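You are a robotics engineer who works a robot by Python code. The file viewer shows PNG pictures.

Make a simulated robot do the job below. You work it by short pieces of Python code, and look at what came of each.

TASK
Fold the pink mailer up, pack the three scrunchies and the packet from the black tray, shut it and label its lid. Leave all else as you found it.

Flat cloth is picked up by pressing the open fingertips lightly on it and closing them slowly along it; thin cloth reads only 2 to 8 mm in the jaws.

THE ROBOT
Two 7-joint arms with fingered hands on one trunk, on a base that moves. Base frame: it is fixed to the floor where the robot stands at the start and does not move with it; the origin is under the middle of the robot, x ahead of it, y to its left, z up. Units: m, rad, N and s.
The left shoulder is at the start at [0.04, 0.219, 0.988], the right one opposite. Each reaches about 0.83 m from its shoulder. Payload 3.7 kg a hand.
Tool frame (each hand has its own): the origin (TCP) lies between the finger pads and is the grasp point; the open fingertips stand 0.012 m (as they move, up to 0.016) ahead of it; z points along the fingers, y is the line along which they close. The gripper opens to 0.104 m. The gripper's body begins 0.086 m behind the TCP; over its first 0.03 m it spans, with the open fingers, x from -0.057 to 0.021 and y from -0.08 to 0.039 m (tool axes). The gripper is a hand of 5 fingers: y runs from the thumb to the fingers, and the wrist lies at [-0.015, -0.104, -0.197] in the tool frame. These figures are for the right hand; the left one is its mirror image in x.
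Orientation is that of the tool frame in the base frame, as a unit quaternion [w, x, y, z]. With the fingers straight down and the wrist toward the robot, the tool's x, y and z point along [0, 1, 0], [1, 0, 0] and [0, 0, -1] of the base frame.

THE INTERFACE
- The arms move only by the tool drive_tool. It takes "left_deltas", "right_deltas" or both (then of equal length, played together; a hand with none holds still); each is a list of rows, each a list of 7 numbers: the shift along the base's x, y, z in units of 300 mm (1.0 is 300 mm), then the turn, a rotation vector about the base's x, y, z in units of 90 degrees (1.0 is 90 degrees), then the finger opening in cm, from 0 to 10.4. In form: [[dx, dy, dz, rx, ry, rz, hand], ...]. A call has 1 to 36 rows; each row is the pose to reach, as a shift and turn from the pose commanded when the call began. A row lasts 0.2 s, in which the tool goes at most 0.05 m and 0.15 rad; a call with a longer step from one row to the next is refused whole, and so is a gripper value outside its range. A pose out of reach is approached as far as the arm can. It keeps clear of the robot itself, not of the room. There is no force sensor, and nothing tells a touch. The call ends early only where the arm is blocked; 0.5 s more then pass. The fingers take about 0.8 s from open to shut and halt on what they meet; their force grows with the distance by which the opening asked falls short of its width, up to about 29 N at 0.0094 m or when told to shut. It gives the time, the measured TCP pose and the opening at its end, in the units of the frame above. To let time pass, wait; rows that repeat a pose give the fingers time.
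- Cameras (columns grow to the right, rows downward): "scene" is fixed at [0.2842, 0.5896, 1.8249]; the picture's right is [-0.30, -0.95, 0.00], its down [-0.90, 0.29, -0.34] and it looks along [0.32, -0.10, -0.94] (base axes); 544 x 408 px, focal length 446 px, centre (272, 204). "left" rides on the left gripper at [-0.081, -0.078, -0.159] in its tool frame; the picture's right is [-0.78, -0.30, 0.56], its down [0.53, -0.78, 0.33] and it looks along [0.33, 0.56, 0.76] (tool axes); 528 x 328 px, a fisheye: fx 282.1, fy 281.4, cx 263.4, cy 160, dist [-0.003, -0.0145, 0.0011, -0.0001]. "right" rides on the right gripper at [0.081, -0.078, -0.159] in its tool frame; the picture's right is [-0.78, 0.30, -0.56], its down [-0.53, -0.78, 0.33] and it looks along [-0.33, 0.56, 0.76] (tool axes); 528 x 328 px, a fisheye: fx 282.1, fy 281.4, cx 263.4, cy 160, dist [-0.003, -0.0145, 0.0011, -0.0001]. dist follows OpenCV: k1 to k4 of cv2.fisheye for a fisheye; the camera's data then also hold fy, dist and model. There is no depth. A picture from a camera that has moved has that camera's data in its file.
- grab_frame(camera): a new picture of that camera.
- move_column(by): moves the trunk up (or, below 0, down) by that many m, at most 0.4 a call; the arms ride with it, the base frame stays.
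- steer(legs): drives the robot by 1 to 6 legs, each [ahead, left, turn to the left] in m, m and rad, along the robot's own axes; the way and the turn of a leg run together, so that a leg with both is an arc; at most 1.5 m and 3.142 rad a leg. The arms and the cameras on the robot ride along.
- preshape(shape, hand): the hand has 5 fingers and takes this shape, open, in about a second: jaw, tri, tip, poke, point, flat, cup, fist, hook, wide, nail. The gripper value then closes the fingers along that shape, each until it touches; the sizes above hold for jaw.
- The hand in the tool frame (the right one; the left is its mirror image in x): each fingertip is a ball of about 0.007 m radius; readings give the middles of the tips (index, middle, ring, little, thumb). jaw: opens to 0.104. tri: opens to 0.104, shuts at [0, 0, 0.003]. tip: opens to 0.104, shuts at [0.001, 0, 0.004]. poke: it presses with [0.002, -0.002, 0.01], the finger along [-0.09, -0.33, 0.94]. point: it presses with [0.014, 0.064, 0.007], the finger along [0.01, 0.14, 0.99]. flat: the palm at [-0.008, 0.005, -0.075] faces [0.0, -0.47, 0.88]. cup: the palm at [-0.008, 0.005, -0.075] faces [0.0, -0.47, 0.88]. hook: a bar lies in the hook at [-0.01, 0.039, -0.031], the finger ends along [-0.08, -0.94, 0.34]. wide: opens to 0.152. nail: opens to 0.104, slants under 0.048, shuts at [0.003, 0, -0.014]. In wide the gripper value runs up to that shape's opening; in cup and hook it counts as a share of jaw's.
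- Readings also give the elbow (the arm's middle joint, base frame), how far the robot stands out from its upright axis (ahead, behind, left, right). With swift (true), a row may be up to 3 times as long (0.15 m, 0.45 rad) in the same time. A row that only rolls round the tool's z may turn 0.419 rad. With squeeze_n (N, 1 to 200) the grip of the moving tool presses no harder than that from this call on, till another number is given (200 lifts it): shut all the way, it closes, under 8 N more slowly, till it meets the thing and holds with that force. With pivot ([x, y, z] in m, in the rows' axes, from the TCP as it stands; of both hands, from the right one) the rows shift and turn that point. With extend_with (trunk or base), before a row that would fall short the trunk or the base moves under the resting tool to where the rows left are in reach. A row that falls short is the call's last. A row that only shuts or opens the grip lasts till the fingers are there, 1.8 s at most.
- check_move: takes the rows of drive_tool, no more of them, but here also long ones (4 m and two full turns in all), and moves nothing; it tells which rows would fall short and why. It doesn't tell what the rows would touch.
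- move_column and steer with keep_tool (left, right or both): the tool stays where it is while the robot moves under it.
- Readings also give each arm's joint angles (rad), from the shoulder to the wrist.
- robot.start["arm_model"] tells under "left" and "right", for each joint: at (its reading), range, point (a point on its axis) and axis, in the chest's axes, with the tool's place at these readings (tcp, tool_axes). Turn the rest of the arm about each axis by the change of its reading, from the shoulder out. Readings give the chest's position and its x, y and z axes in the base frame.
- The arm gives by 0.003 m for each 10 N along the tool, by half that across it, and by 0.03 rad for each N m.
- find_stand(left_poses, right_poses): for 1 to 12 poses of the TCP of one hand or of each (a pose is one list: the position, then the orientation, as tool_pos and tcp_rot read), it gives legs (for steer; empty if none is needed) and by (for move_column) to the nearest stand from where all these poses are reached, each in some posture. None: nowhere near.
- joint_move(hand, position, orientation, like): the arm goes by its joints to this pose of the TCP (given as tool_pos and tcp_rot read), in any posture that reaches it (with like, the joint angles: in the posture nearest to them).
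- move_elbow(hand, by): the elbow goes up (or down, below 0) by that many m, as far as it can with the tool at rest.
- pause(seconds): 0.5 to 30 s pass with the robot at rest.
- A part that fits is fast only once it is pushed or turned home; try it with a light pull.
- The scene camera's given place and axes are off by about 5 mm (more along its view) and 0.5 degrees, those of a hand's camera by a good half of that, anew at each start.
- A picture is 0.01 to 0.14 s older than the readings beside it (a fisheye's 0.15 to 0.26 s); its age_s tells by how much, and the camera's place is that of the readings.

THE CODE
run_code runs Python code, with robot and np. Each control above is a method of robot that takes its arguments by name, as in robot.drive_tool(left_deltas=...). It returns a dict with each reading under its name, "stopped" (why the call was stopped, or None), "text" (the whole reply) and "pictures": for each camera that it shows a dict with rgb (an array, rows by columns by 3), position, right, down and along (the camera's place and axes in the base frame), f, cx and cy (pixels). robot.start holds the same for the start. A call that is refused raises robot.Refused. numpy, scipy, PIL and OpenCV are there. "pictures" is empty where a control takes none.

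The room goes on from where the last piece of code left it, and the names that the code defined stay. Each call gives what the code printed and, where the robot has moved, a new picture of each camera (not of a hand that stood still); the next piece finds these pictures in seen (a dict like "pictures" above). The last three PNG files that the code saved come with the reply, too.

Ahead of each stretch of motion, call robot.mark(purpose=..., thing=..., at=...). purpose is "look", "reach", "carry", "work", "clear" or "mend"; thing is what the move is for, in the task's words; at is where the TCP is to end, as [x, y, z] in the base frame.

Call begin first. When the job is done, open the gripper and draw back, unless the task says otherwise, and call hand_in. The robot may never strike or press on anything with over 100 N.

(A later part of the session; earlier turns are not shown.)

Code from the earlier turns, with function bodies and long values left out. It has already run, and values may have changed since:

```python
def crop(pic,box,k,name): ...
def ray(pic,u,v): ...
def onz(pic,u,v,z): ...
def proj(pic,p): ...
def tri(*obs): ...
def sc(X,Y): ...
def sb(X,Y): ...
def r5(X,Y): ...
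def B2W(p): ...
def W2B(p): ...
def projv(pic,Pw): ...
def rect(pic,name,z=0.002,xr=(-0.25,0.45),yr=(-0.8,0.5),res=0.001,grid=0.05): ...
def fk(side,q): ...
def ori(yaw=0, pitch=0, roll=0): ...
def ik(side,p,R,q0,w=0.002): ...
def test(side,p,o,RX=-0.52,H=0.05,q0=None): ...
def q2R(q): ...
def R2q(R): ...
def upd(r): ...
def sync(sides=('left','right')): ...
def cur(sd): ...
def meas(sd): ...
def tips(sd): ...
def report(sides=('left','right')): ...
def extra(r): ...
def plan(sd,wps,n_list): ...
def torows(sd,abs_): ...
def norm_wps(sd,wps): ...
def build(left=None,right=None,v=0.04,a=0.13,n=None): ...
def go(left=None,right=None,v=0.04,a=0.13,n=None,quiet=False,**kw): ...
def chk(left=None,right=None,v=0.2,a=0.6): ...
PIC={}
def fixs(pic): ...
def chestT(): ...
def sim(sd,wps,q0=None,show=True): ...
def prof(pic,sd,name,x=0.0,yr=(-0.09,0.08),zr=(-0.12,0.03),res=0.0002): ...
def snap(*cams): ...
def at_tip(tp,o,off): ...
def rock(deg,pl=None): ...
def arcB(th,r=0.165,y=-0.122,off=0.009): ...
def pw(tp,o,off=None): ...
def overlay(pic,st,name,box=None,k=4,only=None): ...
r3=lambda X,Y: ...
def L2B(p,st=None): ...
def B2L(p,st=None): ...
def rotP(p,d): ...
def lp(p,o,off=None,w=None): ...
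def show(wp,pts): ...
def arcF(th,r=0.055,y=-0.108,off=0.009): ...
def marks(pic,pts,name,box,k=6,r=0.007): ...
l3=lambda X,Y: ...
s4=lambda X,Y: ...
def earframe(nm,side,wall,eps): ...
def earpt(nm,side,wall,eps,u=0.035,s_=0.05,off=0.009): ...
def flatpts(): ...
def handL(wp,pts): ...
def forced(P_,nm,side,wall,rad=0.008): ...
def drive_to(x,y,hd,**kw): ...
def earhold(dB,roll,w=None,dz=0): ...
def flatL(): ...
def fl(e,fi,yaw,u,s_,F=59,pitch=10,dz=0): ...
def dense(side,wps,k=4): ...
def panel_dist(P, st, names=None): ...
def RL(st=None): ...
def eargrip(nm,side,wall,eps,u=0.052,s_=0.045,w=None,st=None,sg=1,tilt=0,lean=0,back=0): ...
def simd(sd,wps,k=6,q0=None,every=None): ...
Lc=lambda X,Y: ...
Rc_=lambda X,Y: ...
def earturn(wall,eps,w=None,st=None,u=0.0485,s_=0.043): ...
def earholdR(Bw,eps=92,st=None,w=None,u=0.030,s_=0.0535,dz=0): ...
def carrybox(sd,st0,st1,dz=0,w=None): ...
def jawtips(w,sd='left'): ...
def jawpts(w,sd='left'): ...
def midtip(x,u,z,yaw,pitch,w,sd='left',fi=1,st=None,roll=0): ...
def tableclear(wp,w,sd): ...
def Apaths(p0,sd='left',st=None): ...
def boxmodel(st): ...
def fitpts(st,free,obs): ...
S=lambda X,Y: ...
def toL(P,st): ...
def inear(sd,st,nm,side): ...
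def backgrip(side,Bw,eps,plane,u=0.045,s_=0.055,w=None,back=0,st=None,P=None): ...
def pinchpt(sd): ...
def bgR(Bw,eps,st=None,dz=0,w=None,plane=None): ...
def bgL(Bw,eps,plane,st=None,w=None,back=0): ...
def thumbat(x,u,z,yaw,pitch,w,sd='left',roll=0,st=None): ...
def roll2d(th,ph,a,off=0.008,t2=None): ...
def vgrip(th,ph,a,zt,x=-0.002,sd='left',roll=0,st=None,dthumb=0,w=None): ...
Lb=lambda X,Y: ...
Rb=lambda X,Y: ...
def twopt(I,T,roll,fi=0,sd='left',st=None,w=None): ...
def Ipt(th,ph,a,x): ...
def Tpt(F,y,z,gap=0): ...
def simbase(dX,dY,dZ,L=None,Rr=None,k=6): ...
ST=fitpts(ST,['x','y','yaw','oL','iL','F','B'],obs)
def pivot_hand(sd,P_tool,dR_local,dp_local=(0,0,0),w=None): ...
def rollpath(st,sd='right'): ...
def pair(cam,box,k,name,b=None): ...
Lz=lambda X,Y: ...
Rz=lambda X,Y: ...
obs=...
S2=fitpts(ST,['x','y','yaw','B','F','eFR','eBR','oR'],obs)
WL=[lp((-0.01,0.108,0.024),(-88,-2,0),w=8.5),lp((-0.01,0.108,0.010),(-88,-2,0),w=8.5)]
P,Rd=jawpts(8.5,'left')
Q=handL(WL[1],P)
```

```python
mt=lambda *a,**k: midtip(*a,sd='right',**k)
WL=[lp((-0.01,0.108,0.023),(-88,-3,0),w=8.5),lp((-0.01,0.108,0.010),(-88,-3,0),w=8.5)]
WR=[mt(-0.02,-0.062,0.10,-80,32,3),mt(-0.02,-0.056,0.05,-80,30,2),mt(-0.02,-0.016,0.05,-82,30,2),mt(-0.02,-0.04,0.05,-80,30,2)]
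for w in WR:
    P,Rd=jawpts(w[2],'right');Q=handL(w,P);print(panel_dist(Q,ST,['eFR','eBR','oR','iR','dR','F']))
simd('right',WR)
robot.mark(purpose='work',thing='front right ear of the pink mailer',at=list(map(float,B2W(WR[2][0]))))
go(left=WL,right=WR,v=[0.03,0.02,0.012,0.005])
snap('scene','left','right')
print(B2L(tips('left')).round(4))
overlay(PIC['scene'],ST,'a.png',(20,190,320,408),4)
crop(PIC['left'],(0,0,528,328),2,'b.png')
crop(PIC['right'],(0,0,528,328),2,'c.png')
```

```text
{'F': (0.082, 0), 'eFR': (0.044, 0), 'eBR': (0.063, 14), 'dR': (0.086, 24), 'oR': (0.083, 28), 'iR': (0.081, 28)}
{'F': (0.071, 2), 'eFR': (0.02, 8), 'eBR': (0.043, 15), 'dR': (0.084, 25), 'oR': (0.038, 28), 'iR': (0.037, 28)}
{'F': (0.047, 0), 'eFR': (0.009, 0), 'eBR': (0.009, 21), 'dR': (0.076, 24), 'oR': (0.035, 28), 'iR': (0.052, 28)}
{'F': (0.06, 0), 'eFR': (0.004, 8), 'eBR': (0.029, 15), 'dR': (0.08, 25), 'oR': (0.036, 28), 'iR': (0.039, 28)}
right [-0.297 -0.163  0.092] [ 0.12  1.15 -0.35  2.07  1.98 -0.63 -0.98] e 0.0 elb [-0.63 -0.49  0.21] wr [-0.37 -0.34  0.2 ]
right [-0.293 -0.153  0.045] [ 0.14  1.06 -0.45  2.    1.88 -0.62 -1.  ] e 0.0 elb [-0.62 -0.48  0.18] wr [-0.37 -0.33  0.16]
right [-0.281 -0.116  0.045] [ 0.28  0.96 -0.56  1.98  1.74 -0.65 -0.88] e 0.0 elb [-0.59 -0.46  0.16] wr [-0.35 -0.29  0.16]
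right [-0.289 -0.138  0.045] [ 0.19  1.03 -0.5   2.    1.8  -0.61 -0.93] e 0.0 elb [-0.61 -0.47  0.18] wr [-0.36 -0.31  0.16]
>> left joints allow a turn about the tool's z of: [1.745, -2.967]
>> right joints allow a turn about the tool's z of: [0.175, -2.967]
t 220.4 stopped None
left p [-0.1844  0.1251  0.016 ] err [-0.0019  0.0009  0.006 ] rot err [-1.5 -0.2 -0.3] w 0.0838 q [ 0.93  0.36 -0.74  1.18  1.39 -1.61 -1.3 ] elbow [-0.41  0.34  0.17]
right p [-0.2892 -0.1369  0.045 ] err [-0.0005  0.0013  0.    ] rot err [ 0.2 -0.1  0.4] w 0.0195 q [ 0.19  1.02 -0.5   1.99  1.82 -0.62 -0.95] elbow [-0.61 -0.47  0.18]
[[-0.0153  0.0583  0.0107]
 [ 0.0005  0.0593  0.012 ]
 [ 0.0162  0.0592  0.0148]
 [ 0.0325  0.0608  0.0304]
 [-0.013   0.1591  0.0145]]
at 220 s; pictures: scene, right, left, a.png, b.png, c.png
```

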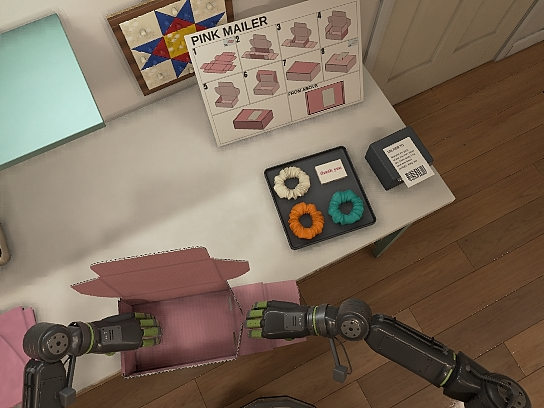

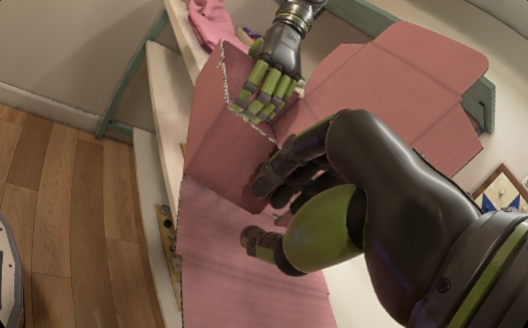

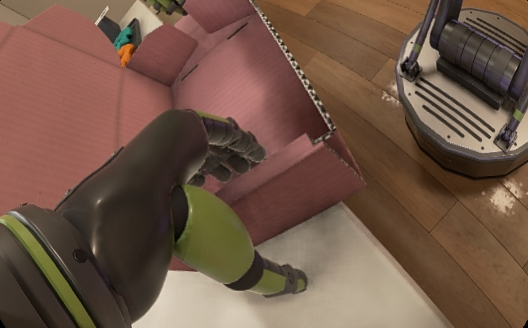

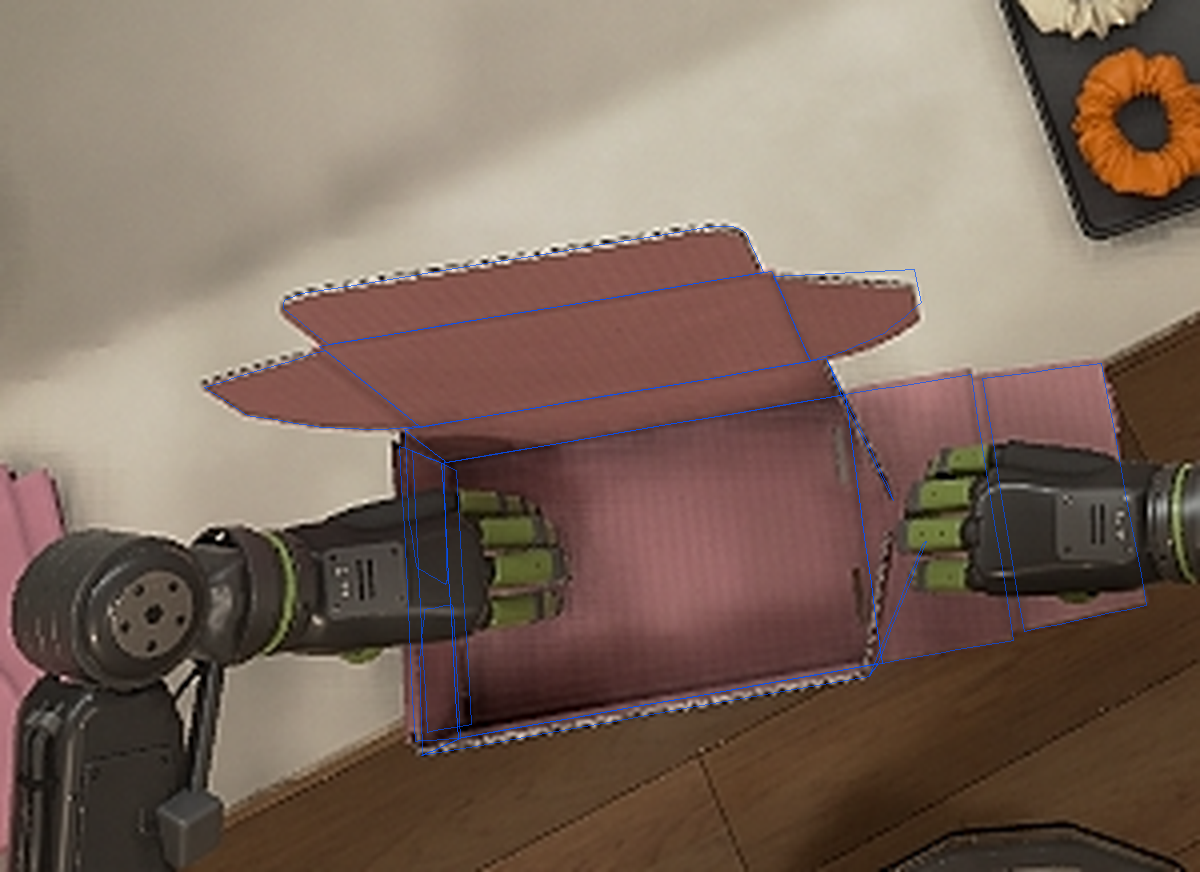

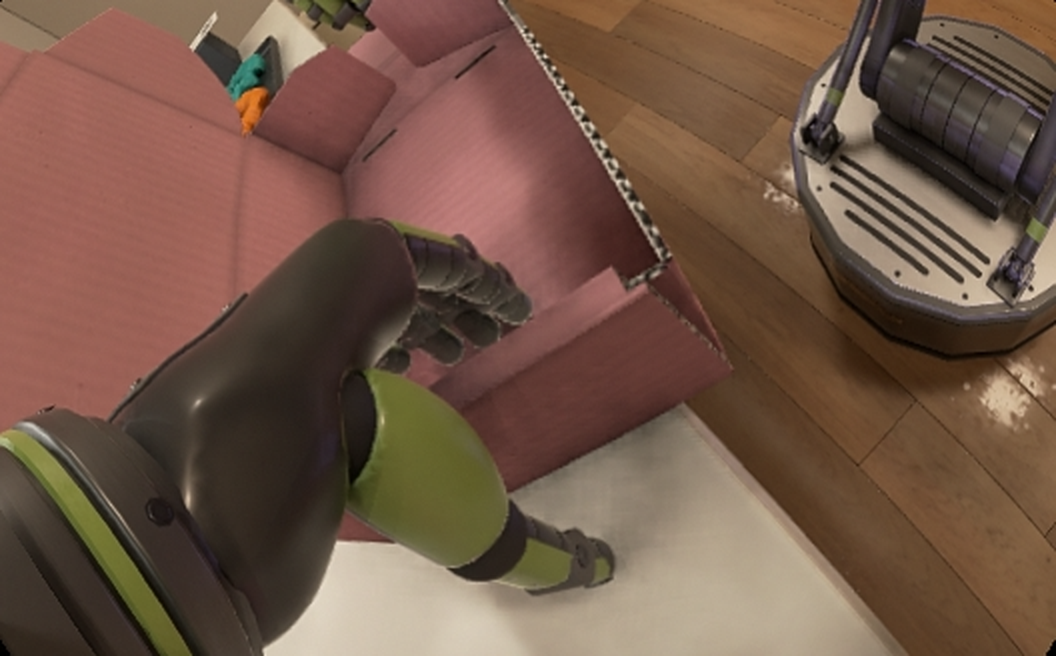

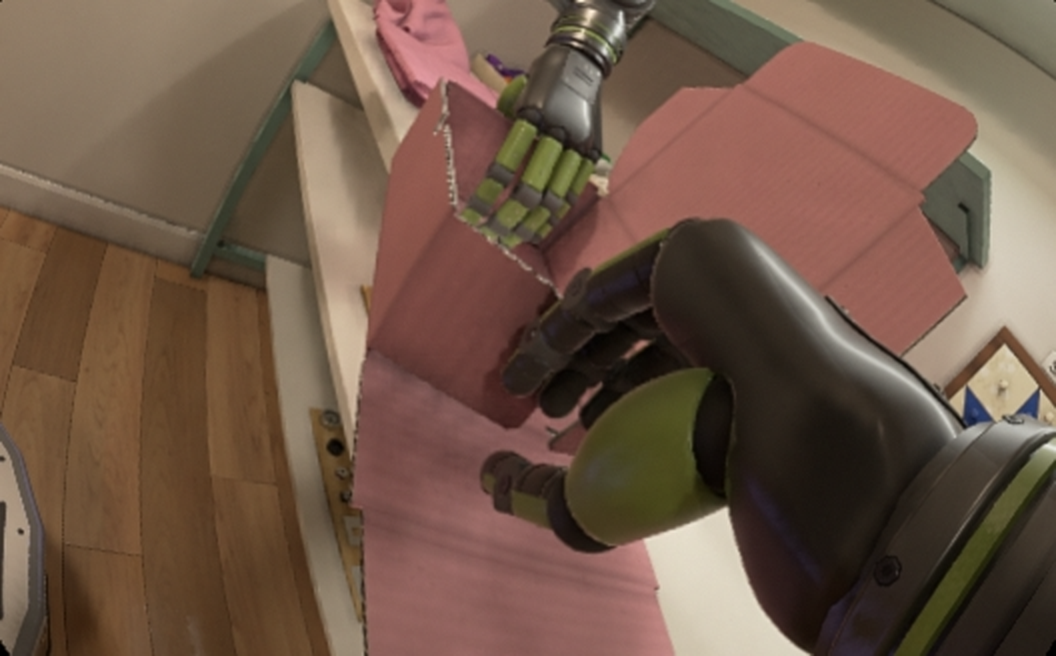

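```python
ST.update(eFR=72,eBR=72)
WR=[mt(-0.012,-0.125,0.055,-82,40,3.5),mt(-0.005,-0.18,0.03,-82,50,6.5),mt(-0.003,-0.18,-0.03,-82,53,8),mt(-0.003,-0.165,-0.055,-82,53,8),mt(0,-0.127,-0.057,-82,53,8),mt(0,-0.122,-0.02,-84,55,8),mt(0,-0.113,0.025,-86,55,8),mt(0,-0.098,0.058,-88,55,8)]
for w in WR:
    P,Rd=jawpts(w[2],'right');Q=handL(w,P);print(panel_dist(Q,ST,['iR','oR','dR']),tableclear(w,w[2],'right'))
simd('right',WR)
```

```text
{'dR': (0.125, 25), 'oR': (0.075, 0), 'iR': (0.031, 28)} (np.float64(0.073), 14, np.float64(0.083), 21)
{'dR': (0.184, 14), 'oR': (0.108, 0), 'iR': (0.044, 0)} (np.float64(0.064), 21, np.float64(0.08), 21)
{'dR': (0.214, 14), 'oR': (0.106, 0), 'iR': (0.034, 0)} (np.float64(0.049), 21, np.float64(0.08), 21)
{'dR': (0.218, 17), 'oR': (0.102, 0), 'iR': (0.037, 3)} (np.float64(0.044), 21, np.float64(0.082), 24)
{'dR': (0.191, 18), 'oR': (0.072, 1), 'iR': (0.013, 4)} (np.float64(0.03), 21, np.float64(0.07), 25)
{'dR': (0.166, 16), 'oR': (0.048, 0), 'iR': (0.003, 21)} (np.float64(0.028), 21, np.float64(0.064), 24)
{'dR': (0.134, 14), 'oR': (0.046, 0), 'iR': (0.029, 7)} (np.float64(0.041), 21, np.float64(0.064), 24)
{'dR': (0.107, 21), 'oR': (0.065, 7), 'iR': (0.013, 28)} (np.float64(0.063), 14, np.float64(0.076), 26)
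right [-0.308 -0.227  0.042] [-0.17  0.98 -0.05  1.79  2.29 -0.92 -1.5 ] e 0.0 elb [-0.67 -0.46  0.16] wr [-0.38 -0.42  0.13]
right [-0.32  -0.288  0.002] [-0.17  0.84  0.04  1.43  2.45 -1.26 -1.8 ] e 0.0 elb [-0.68 -0.44  0.13] wr [-0.4  -0.49  0.05]
right [-0.32  -0.291 -0.065] [-0.03  0.71 -0.05  1.11  2.42 -1.43 -1.98] e 0.0 elb [-0.65 -0.41  0.1 ] wr [-0.4  -0.5  -0.03]
right [-0.315 -0.277 -0.09 ] [ 0.02  0.66 -0.09  1.02  2.38 -1.44 -2.04] e 0.0 elb [-0.64 -0.39  0.09] wr [-0.4  -0.48 -0.05]
right [-0.301 -0.241 -0.092] [ 0.03  0.61 -0.12  1.08  2.35 -1.36 -2.02] e 0.0 elb [-0.63 -0.38  0.08] wr [-0.38 -0.45 -0.06]
right [-0.298 -0.236 -0.056] [ 0.02  0.65 -0.11  1.19  2.38 -1.35 -1.94] e 0.0 elb [-0.64 -0.39  0.09] wr [-0.37 -0.45 -0.03]
right [-0.295 -0.228 -0.011] [-0.    0.7  -0.09  1.35  2.39 -1.29 -1.82] e 0.0 elb [-0.64 -0.41  0.1 ] wr [-0.36 -0.44  0.02]
right [-0.29  -0.215  0.022] [ 0.02  0.74 -0.1   1.45  2.39 -1.25 -1.73] e 0.0 elb [-0.64 -0.41  0.1 ] wr [-0.35 -0.43  0.05]
at 220 s; pictures: none, as the robot has not moved
```

```python
robot.mark(purpose='reach',thing='right side flap of the pink mailer',at=list(map(float,B2W(WR[4][0]))))
go(right=WR[:5],v=[0.04,0.04,0.04,0.03,0.025],quiet=True)
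robot.mark(purpose='work',thing='right side flap of the pink mailer',at=list(map(float,B2W(WR[-1][0]))))
go(right=WR[5:]+[mt(0,-0.088,0.068,-89,55,8)],v=[0.018,0.014,0.012,0.01])
snap('scene','left','right')
overlay(PIC['scene'],dict(ST,oR=42),'a.png',(20,190,320,408),4)
crop(PIC['left'],(0,0,528,328),2,'b.png')
crop(PIC['right'],(0,0,528,328),2,'c.png')
```

```text
>> right joints allow a turn about the tool's z of: [1.92, -1.396]
>> right joints allow a turn about the tool's z of: [1.571, -1.92]
t 225.8 stopped None
right p [-0.2856 -0.2056  0.0328] err [ 0.0007 -0.0002  0.001 ] rot err [ 0.1  0.1 -0.1] w 0.0818 q [ 0.04  0.75 -0.13  1.47  2.4  -1.23 -1.7 ] elbow [-0.63 -0.41  0.11]
at 226 s; pictures: scene, right, a.png, b.png, c.png
```

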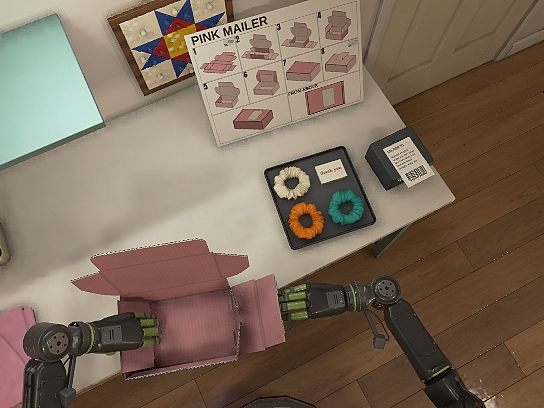

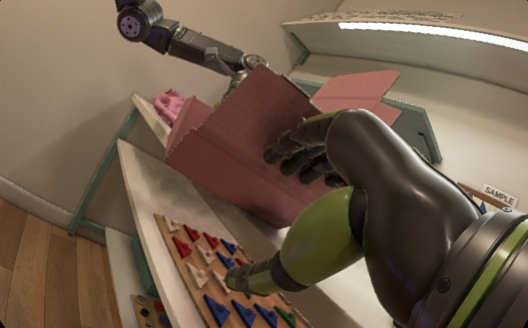

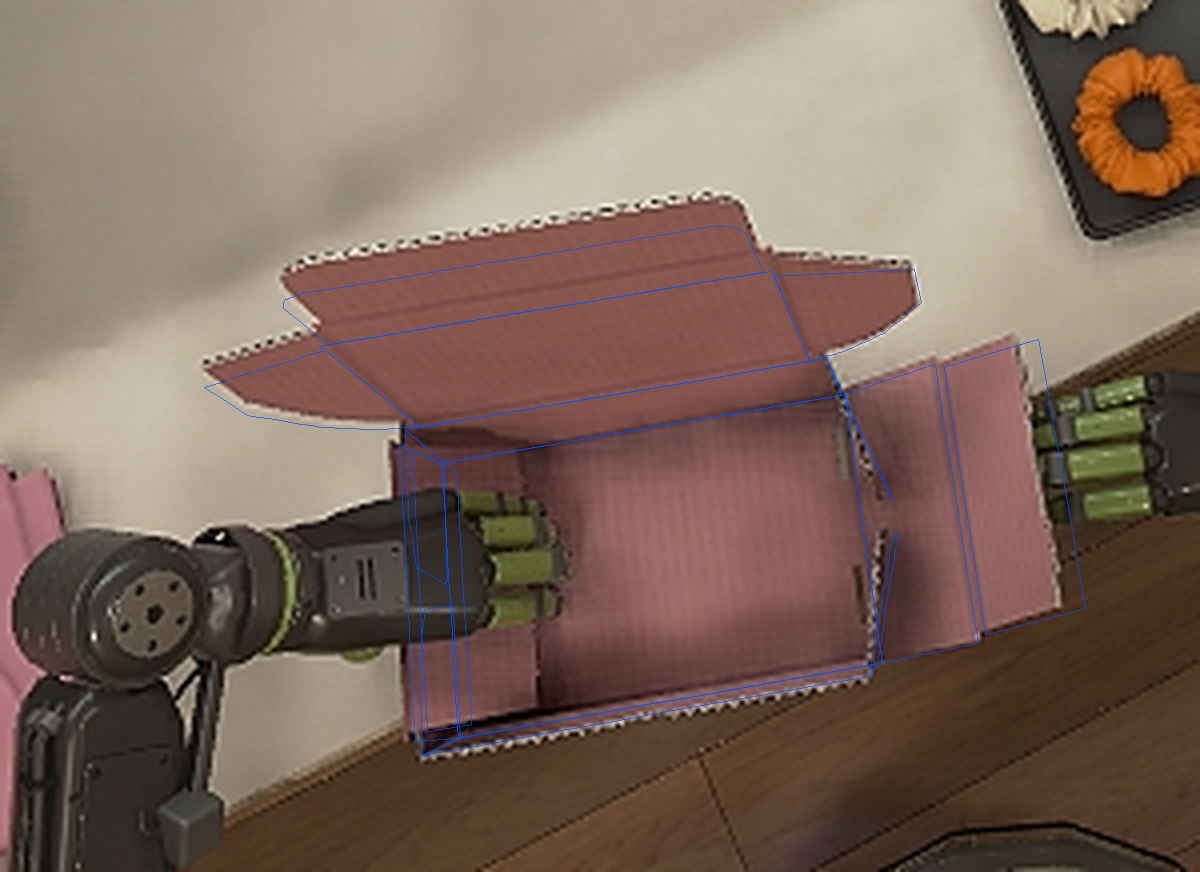

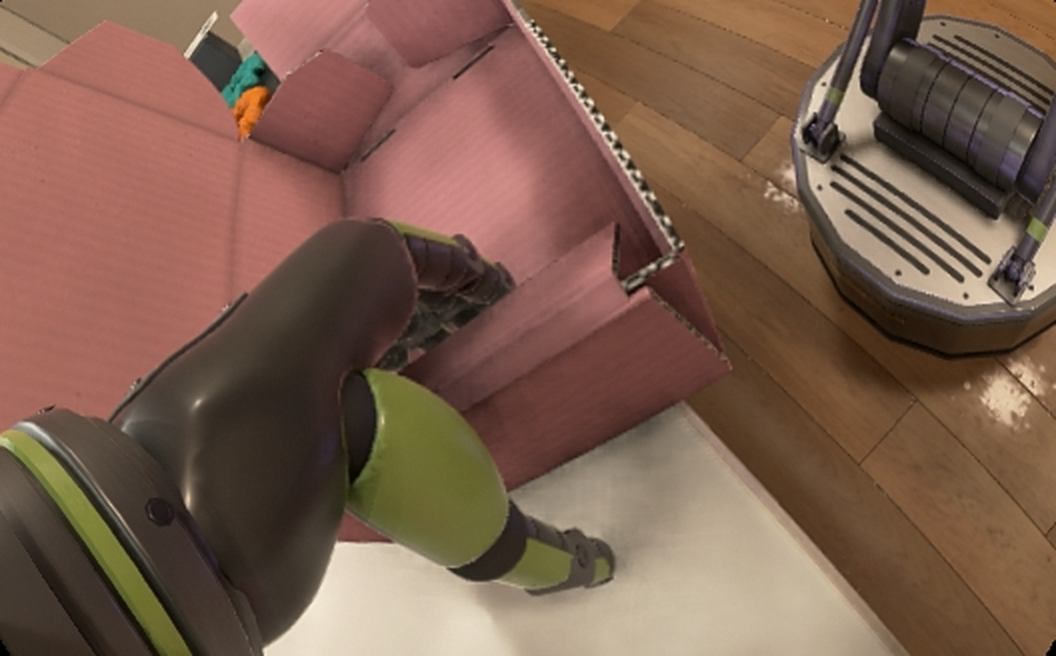

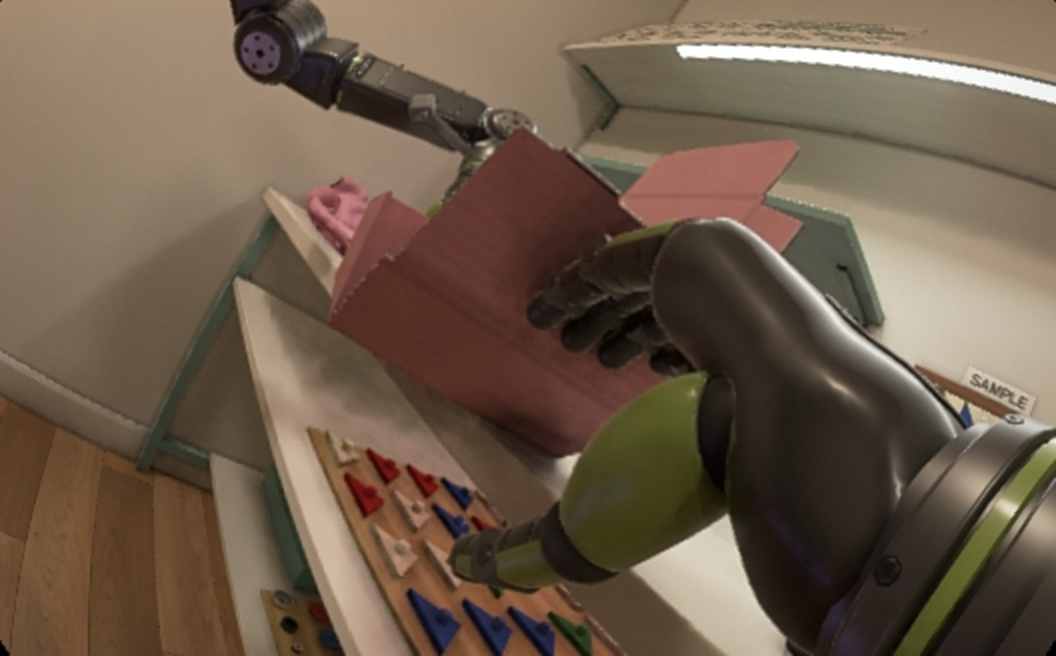

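```python
WR=[mt(0,-0.07,0.08,-90,55,8),mt(0,-0.05,0.093,-90,55,8),mt(0,-0.028,0.108,-90,55,8),mt(0,-0.006,0.126,-90,55,7.6),mt(0,0.013,0.135,-90,55,7.2)]
for a in [(86,54,.054,.05),(86,70,.051,.05),(87,90,.046,.05),(87,110,.044,.05),(88,130,.042,.05),(88,140,.041,.05),(89,154,.04,.046),(90,167,.039,.042)]:
    w=vgrip(*a,sd='right')
for w in WR:
    P,Rd=jawpts(w[2],'right');Q=handL(w,P);print(Q[28].round(3),panel_dist(Q,dict(ST,B=81),['dR','lid']))
robot.mark(purpose='work',thing='right side flap of the pink mailer',at=list(map(float,B2W(WR[-1][0]))))
go(right=WR,v=0.013)
snap('scene','left','right')
overlay(PIC['scene'],dict(ST,oR=82,iR=35),'a.png',(20,190,320,408),4)
crop(PIC['left'],(0,0,528,328),2,'b.png')
crop(PIC['right'],(0,0,528,328),2,'c.png')
```

```text
(86, 54, 0.054) finger [0.0335 0.1231] thumb [-0.0115  0.05  ] w 7.09 pitch 58.4
(86, 70, 0.051) finger [0.0414 0.1099] thumb [-0.0115  0.05  ] w 6.5 pitch 48.6
(87, 90, 0.046) finger [0.0459 0.0916] thumb [-0.0106  0.05  ] w 5.52 pitch 36.4
(87, 110, 0.044) finger [0.0456 0.0752] thumb [-0.0106  0.05  ] w 4.66 pitch 24.1
(88, 130, 0.042) finger [0.0412 0.0599] thumb [-0.0098  0.05  ] w 3.69 pitch 10.9
(88, 140, 0.041) finger [0.0368 0.0538] thumb [-0.0098  0.05  ] w 3.17 pitch 4.6
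(89, 154, 0.04) finger [0.0303 0.0461] thumb [-0.0088  0.046 ] w 2.41 pitch 0.1
(90, 167, 0.039) finger [0.023 0.041] thumb [-0.008  0.042] w 1.6 pitch -1.8
[-0.011 -0.245  0.003] {'lid': (0.111, 14), 'dR': (0.083, 21)}
[-0.011 -0.225  0.016] {'lid': (0.098, 14), 'dR': (0.07, 21)}
[-0.011 -0.203  0.031] {'lid': (0.085, 21), 'dR': (0.063, 21)}
[-0.011 -0.179  0.052] {'lid': (0.075, 21), 'dR': (0.066, 21)}
[-0.011 -0.158  0.065] {'lid': (0.069, 21), 'dR': (0.067, 21)}
>> right joints allow a turn about the tool's z of: [0.873, -2.269]
t 228.6 stopped None
right p [-0.2555 -0.1054  0.1003] err [-0.0002  0.0016 -0.0018] rot err [ 0.3 -0.3 -0.2] w 0.0714 q [ 0.22  0.7  -0.31  1.71  2.27 -0.94 -1.46] elbow [-0.59 -0.4   0.11]
at 229 s; pictures: scene, right, a.png, b.png, c.png
```

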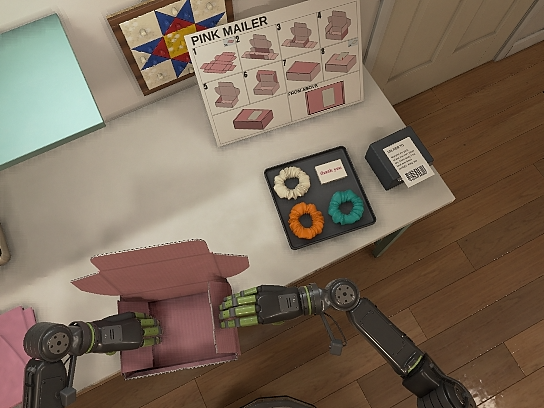

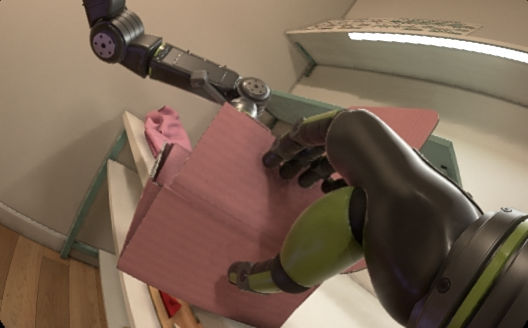

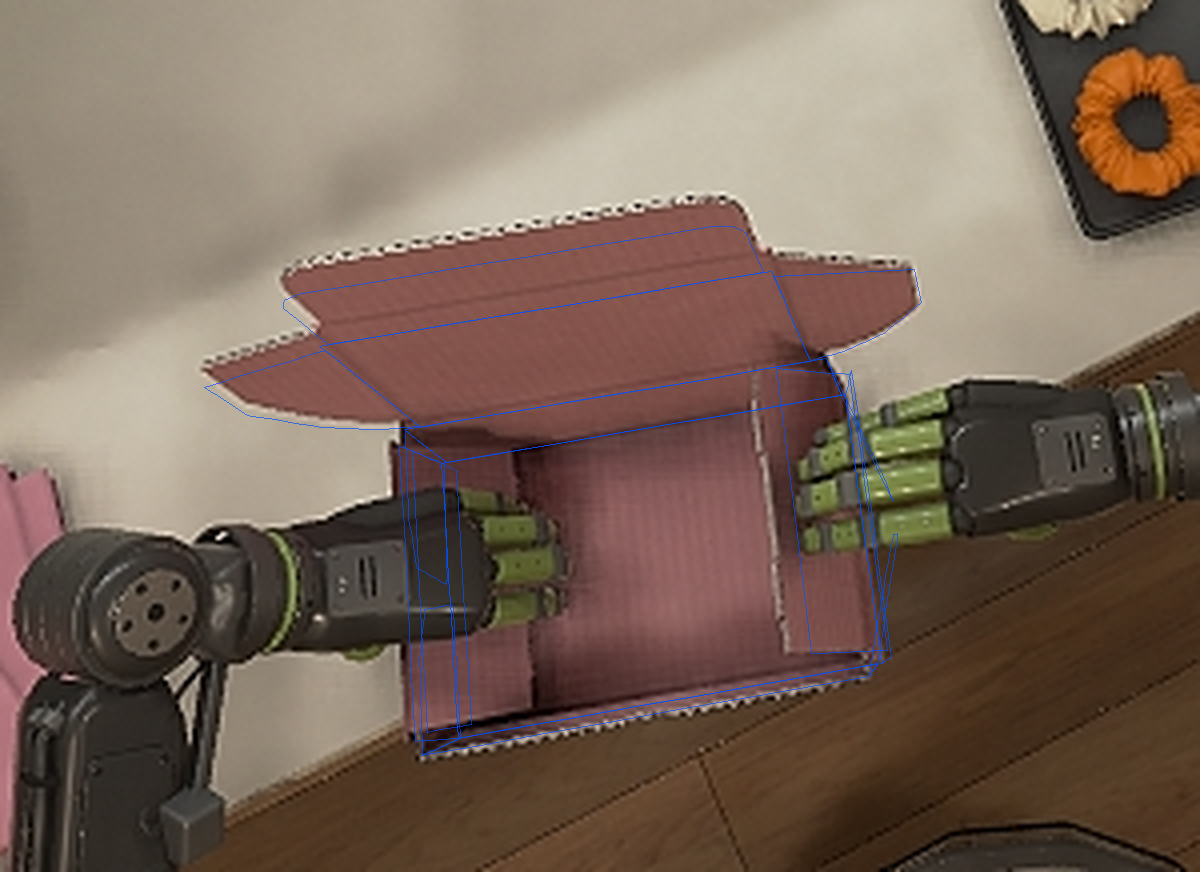

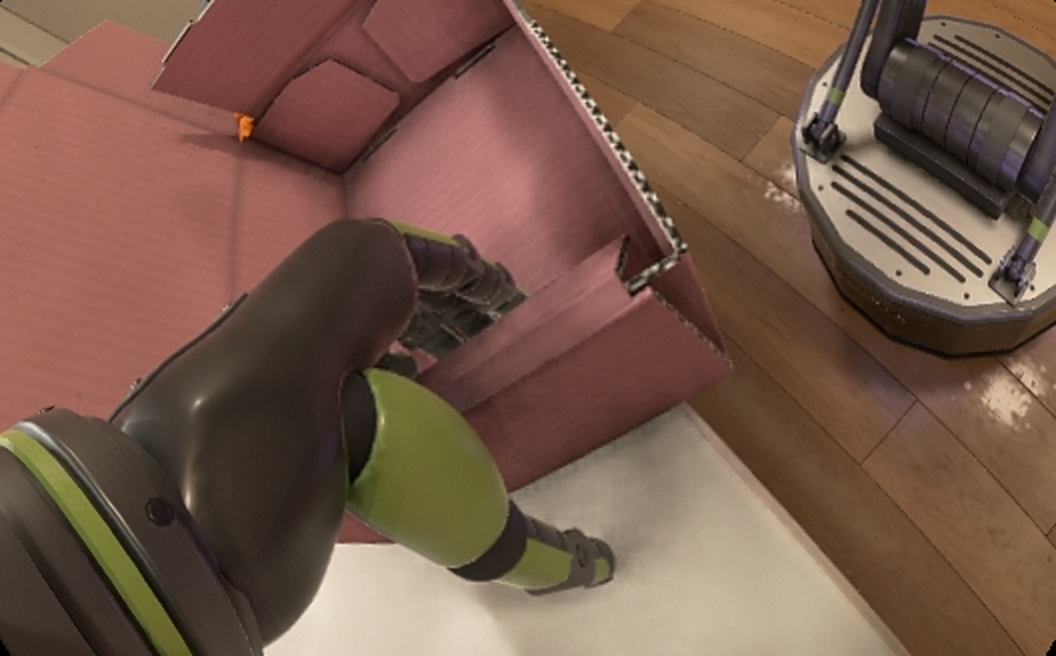

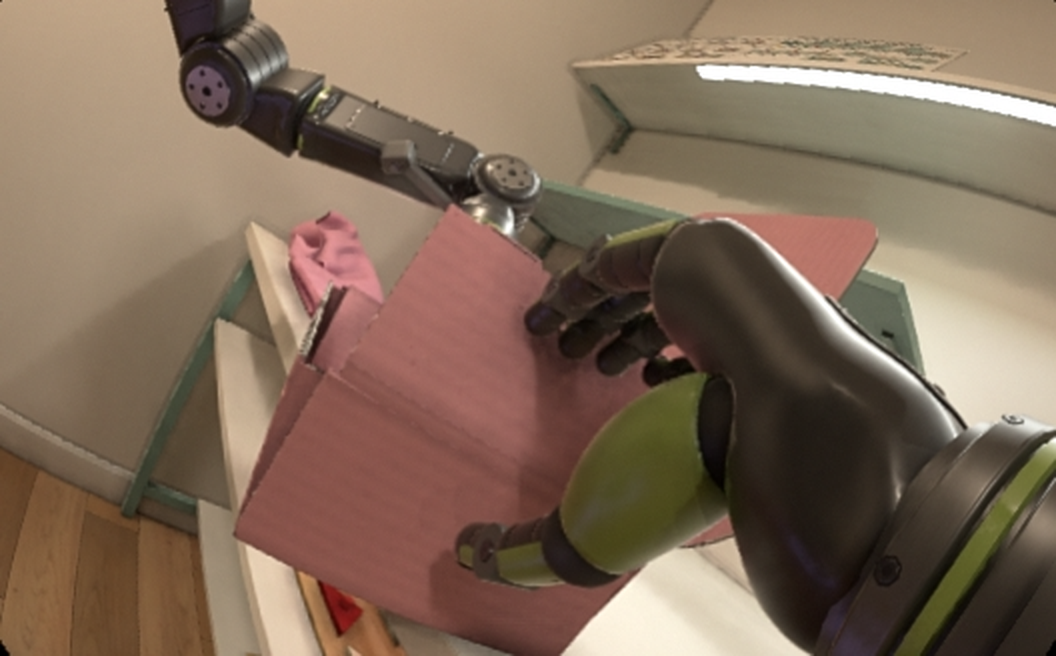

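```python
obs=[(*S(756,368),'iR',2),(*S(787,652),'iR',3),(*S(203,368),'dL',4),(*S(422,757),'F',2),(*S(868,680),'F',3),(*S(826,353),'B',3),(*S(402,422),'B',2),
(*Lc(152,90),'iR',2),(*Lc(688,250),'F',2),(*Lc(732,368),'oL',0),(*Rc_(452,205),'iR',3),(*Rc_(326,370),'oR',3),(*Rc_(236,537),'oR',0),(*Rc_(303,360),'F',3)]
S2=fitpts(dict(ST,oR=88,iR=40),['x','y','yaw','B','F','oR','iR'],obs)
ST.update(S2,eFR=90,eBR=90)
WL=[midtip(0.001,0.060,0.0075,-89,-3,5.4),thumbat(-0.018,-0.008,0.026,-94,0,4.2),thumbat(-0.022,-0.008,0.025,-97,5,2.2),thumbat(-0.022,-0.008,0.023,-97,8,0.6)]
WL.append((WL[-1][0],WL[-1][1],0))
for w in WL: print(handL(w,jawtips(w[2]))[[0,1,4]].round(4).tolist())
simd('left',WL)
```

```text
{'x': -0.2036, 'y': 0.0175, 'yaw': -16.5438, 'B': 80.4098, 'F': 81.4129, 'oR': 103.1443, 'iR': -2.0867} res [-0.1 -0.6  1.6 -0.3  0.   0.3  0.7  1.4  0.9 -0.6 -0.6 -1.4  0.2  0.3 -3.9 -0.3 -0.3  1.   1.   0.7 -1.7  1.5 -0.2  0.6 -1.6  1.  -3.   2.6]
[[-0.016, 0.0592, 0.008], [0.001, 0.0595, 0.0075], [-0.0112, 0.1281, 0.0126]]
[[-0.028, 0.0711, 0.025], [-0.011, 0.0699, 0.0245], [-0.018, 0.1275, 0.026]]
[[-0.0325, 0.0916, 0.0272], [-0.0156, 0.0894, 0.0267], [-0.022, 0.1275, 0.025]]
[[-0.0305, 0.1075, 0.0249], [-0.0136, 0.1053, 0.0244], [-0.022, 0.1275, 0.023]]
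[[-0.0301, 0.1104, 0.0245], [-0.0133, 0.1083, 0.024], [-0.0224, 0.1246, 0.0234]]
left [-0.187  0.11   0.013] [ 0.92  0.34 -0.76  1.18  1.36 -1.6  -1.27] e 0.0 elb [-0.41  0.33  0.17] wr [-0.15  0.2   0.22]
left [-0.195  0.118  0.028] [ 0.93  0.36 -0.74  1.18  1.44 -1.66 -1.35] e 0.0 elb [-0.41  0.33  0.18] wr [-0.14  0.21  0.23]
left [-0.196  0.129  0.029] [ 0.94  0.36 -0.7   1.1   1.51 -1.71 -1.46] e 0.0 elb [-0.41  0.33  0.18] wr [-0.13  0.23  0.22]
left [-0.193  0.136  0.027] [ 0.94  0.36 -0.68  1.03  1.54 -1.72 -1.52] e 0.0 elb [-0.41  0.33  0.18] wr [-0.13  0.25  0.21]
left [-0.193  0.136  0.027] [ 0.94  0.36 -0.68  1.03  1.54 -1.72 -1.52] e 0.0 elb [-0.41  0.33  0.18] wr [-0.13  0.25  0.21]
at 229 s; pictures: none, as the robot has not moved
```

```python
overlay(PIC['left'],ST,'b.png',(60,0,290,130),5)
overlay(PIC['right'],ST,'c.png',(100,90,330,328),4)
S3=fitpts(dict(ST,oR=90,iR=25),['iR'],obs)
overlay(PIC['left'],S3,'a.png',(60,0,290,130),5)
print(B2L(tips('right')).round(4))
```

```text
{'iR': 23.4818} res [ 1.2 -0.6  2.9 -0.5  0.   0.3  0.7  1.4  0.9 -0.6 -0.6 -1.4  0.2  0.3 -1.4 -0.3 -0.3  1.   1.   0.7 -3.2  4.2  0.2  4.9 -1.5  1.  -3.   2.6]
[[-0.0198 -0.1046  0.1341]
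 [-0.0038 -0.1046  0.1334]
 [ 0.014  -0.1072  0.1365]
 [ 0.027  -0.119   0.1414]
 [-0.0148 -0.1557  0.062 ]]
at 229 s; pictures: b.png, c.png, a.png
```

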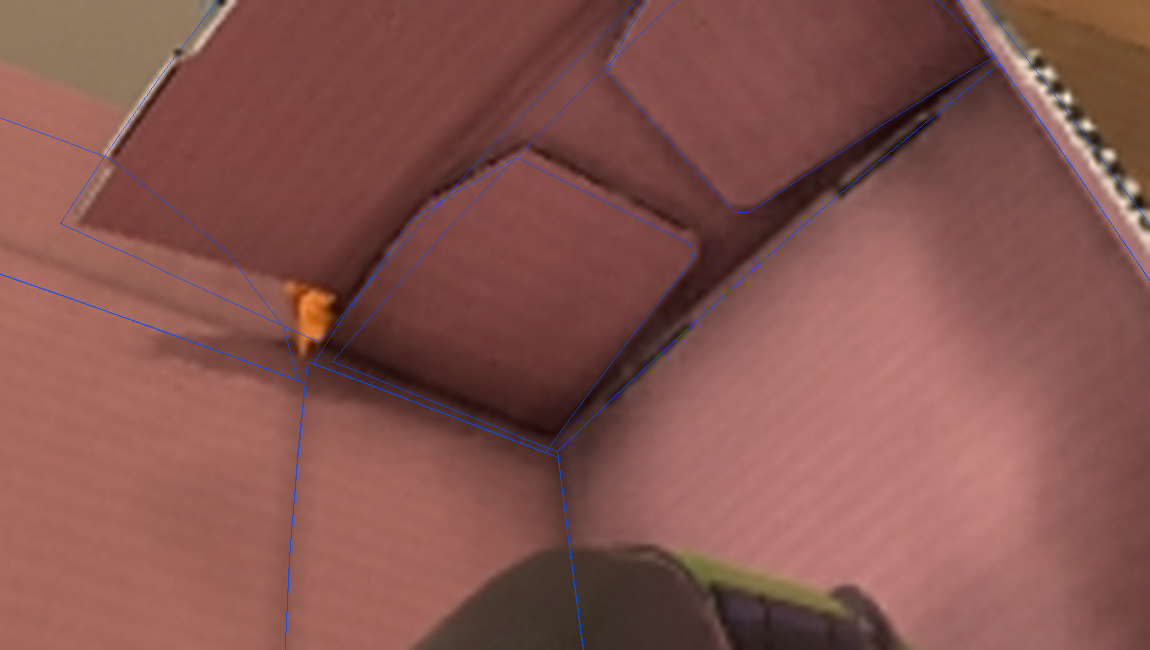

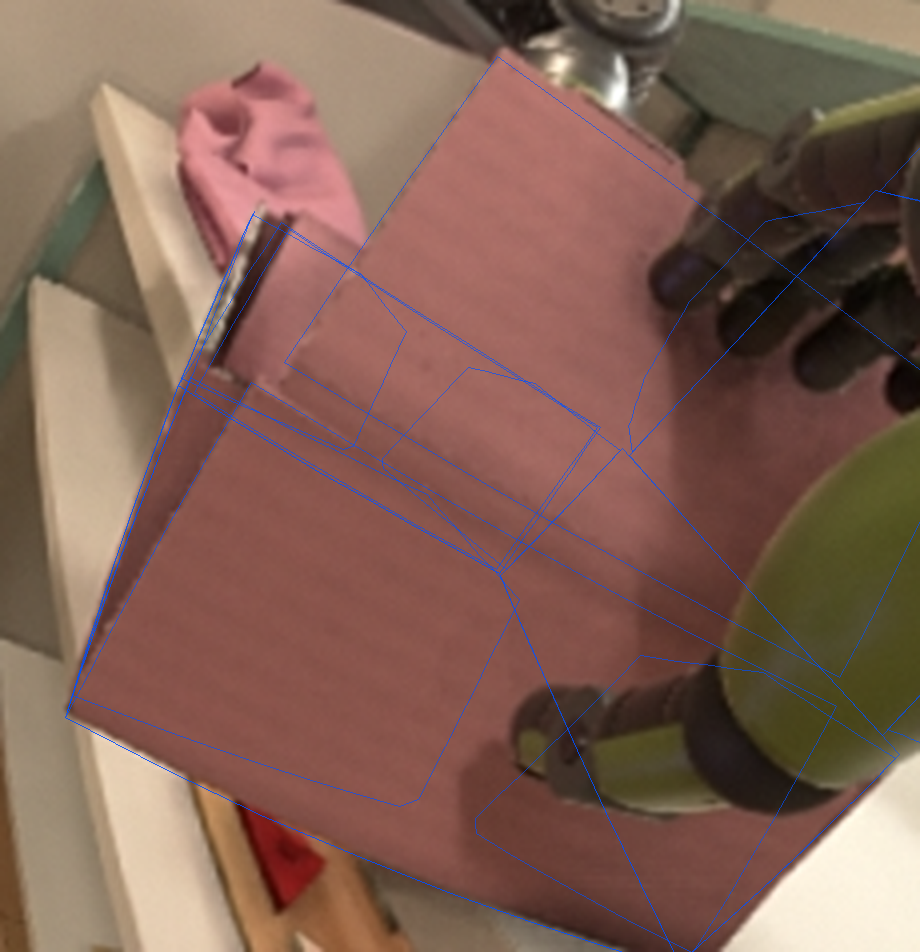

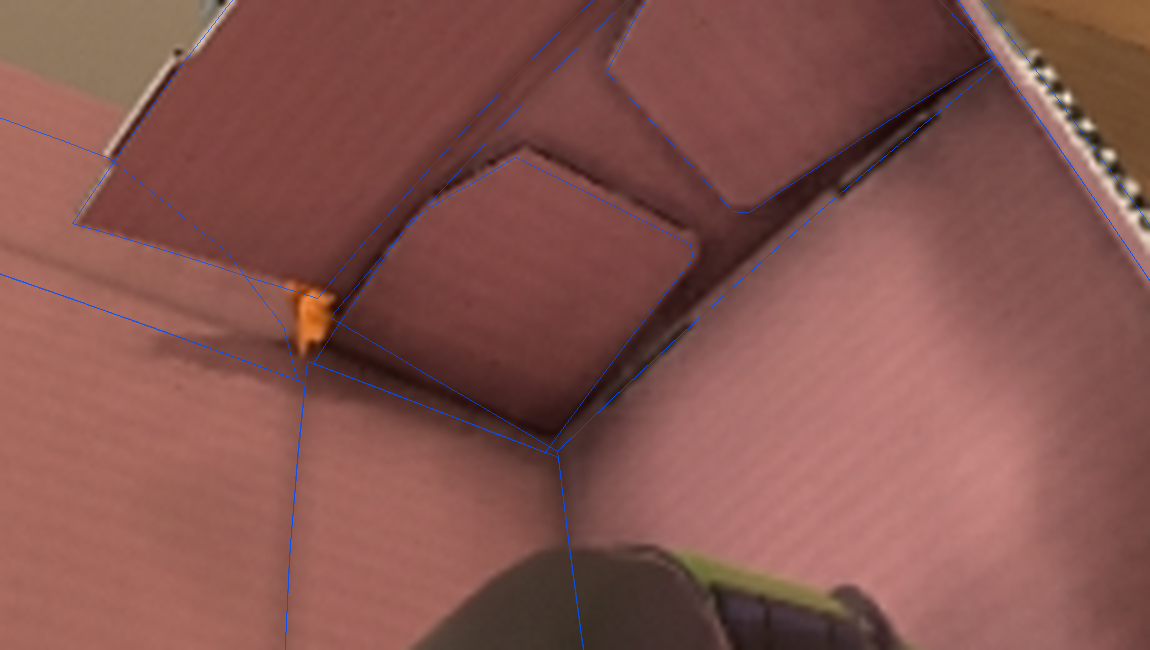

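```python
ST.update(oR=89,iR=25)
before={k:dict(v) for k,v in PIC.items()}
robot.mark(purpose='mend',thing='left inner wall of the pink mailer',at=list(map(float,B2W(WL[-1][0]))))
go(left=WL,v=0.01,n=[4,3,3,3,1])
snap('scene','left','right')
print(B2L(tips('left')).round(4))
overlay(PIC['scene'],ST,'a.png',(20,190,320,408),4)
crop(PIC['left'],(0,0,528,328),2,'b.png')
crop(PIC['right'],(0,0,528,328),2,'c.png')
```

```text
>> left joints allow a turn about the tool's z of: [1.571, -2.793]
t 232.3 stopped None
left p [-0.1947  0.1381  0.025 ] err [-0.0021  0.0018 -0.002 ] rot err [ 0.7 -0.4  0.2] w 0.0372 q [ 0.93  0.37 -0.68  1.08  1.53 -1.72 -1.49] elbow [-0.41  0.34  0.17]
[[-0.034   0.0926  0.0251]
 [-0.0179  0.0955  0.0252]
 [-0.0022  0.0883  0.0281]
 [ 0.0111  0.0743  0.0419]
 [-0.0229  0.1409  0.0197]]
at 232 s; pictures: scene, left, a.png, b.png, c.png
```

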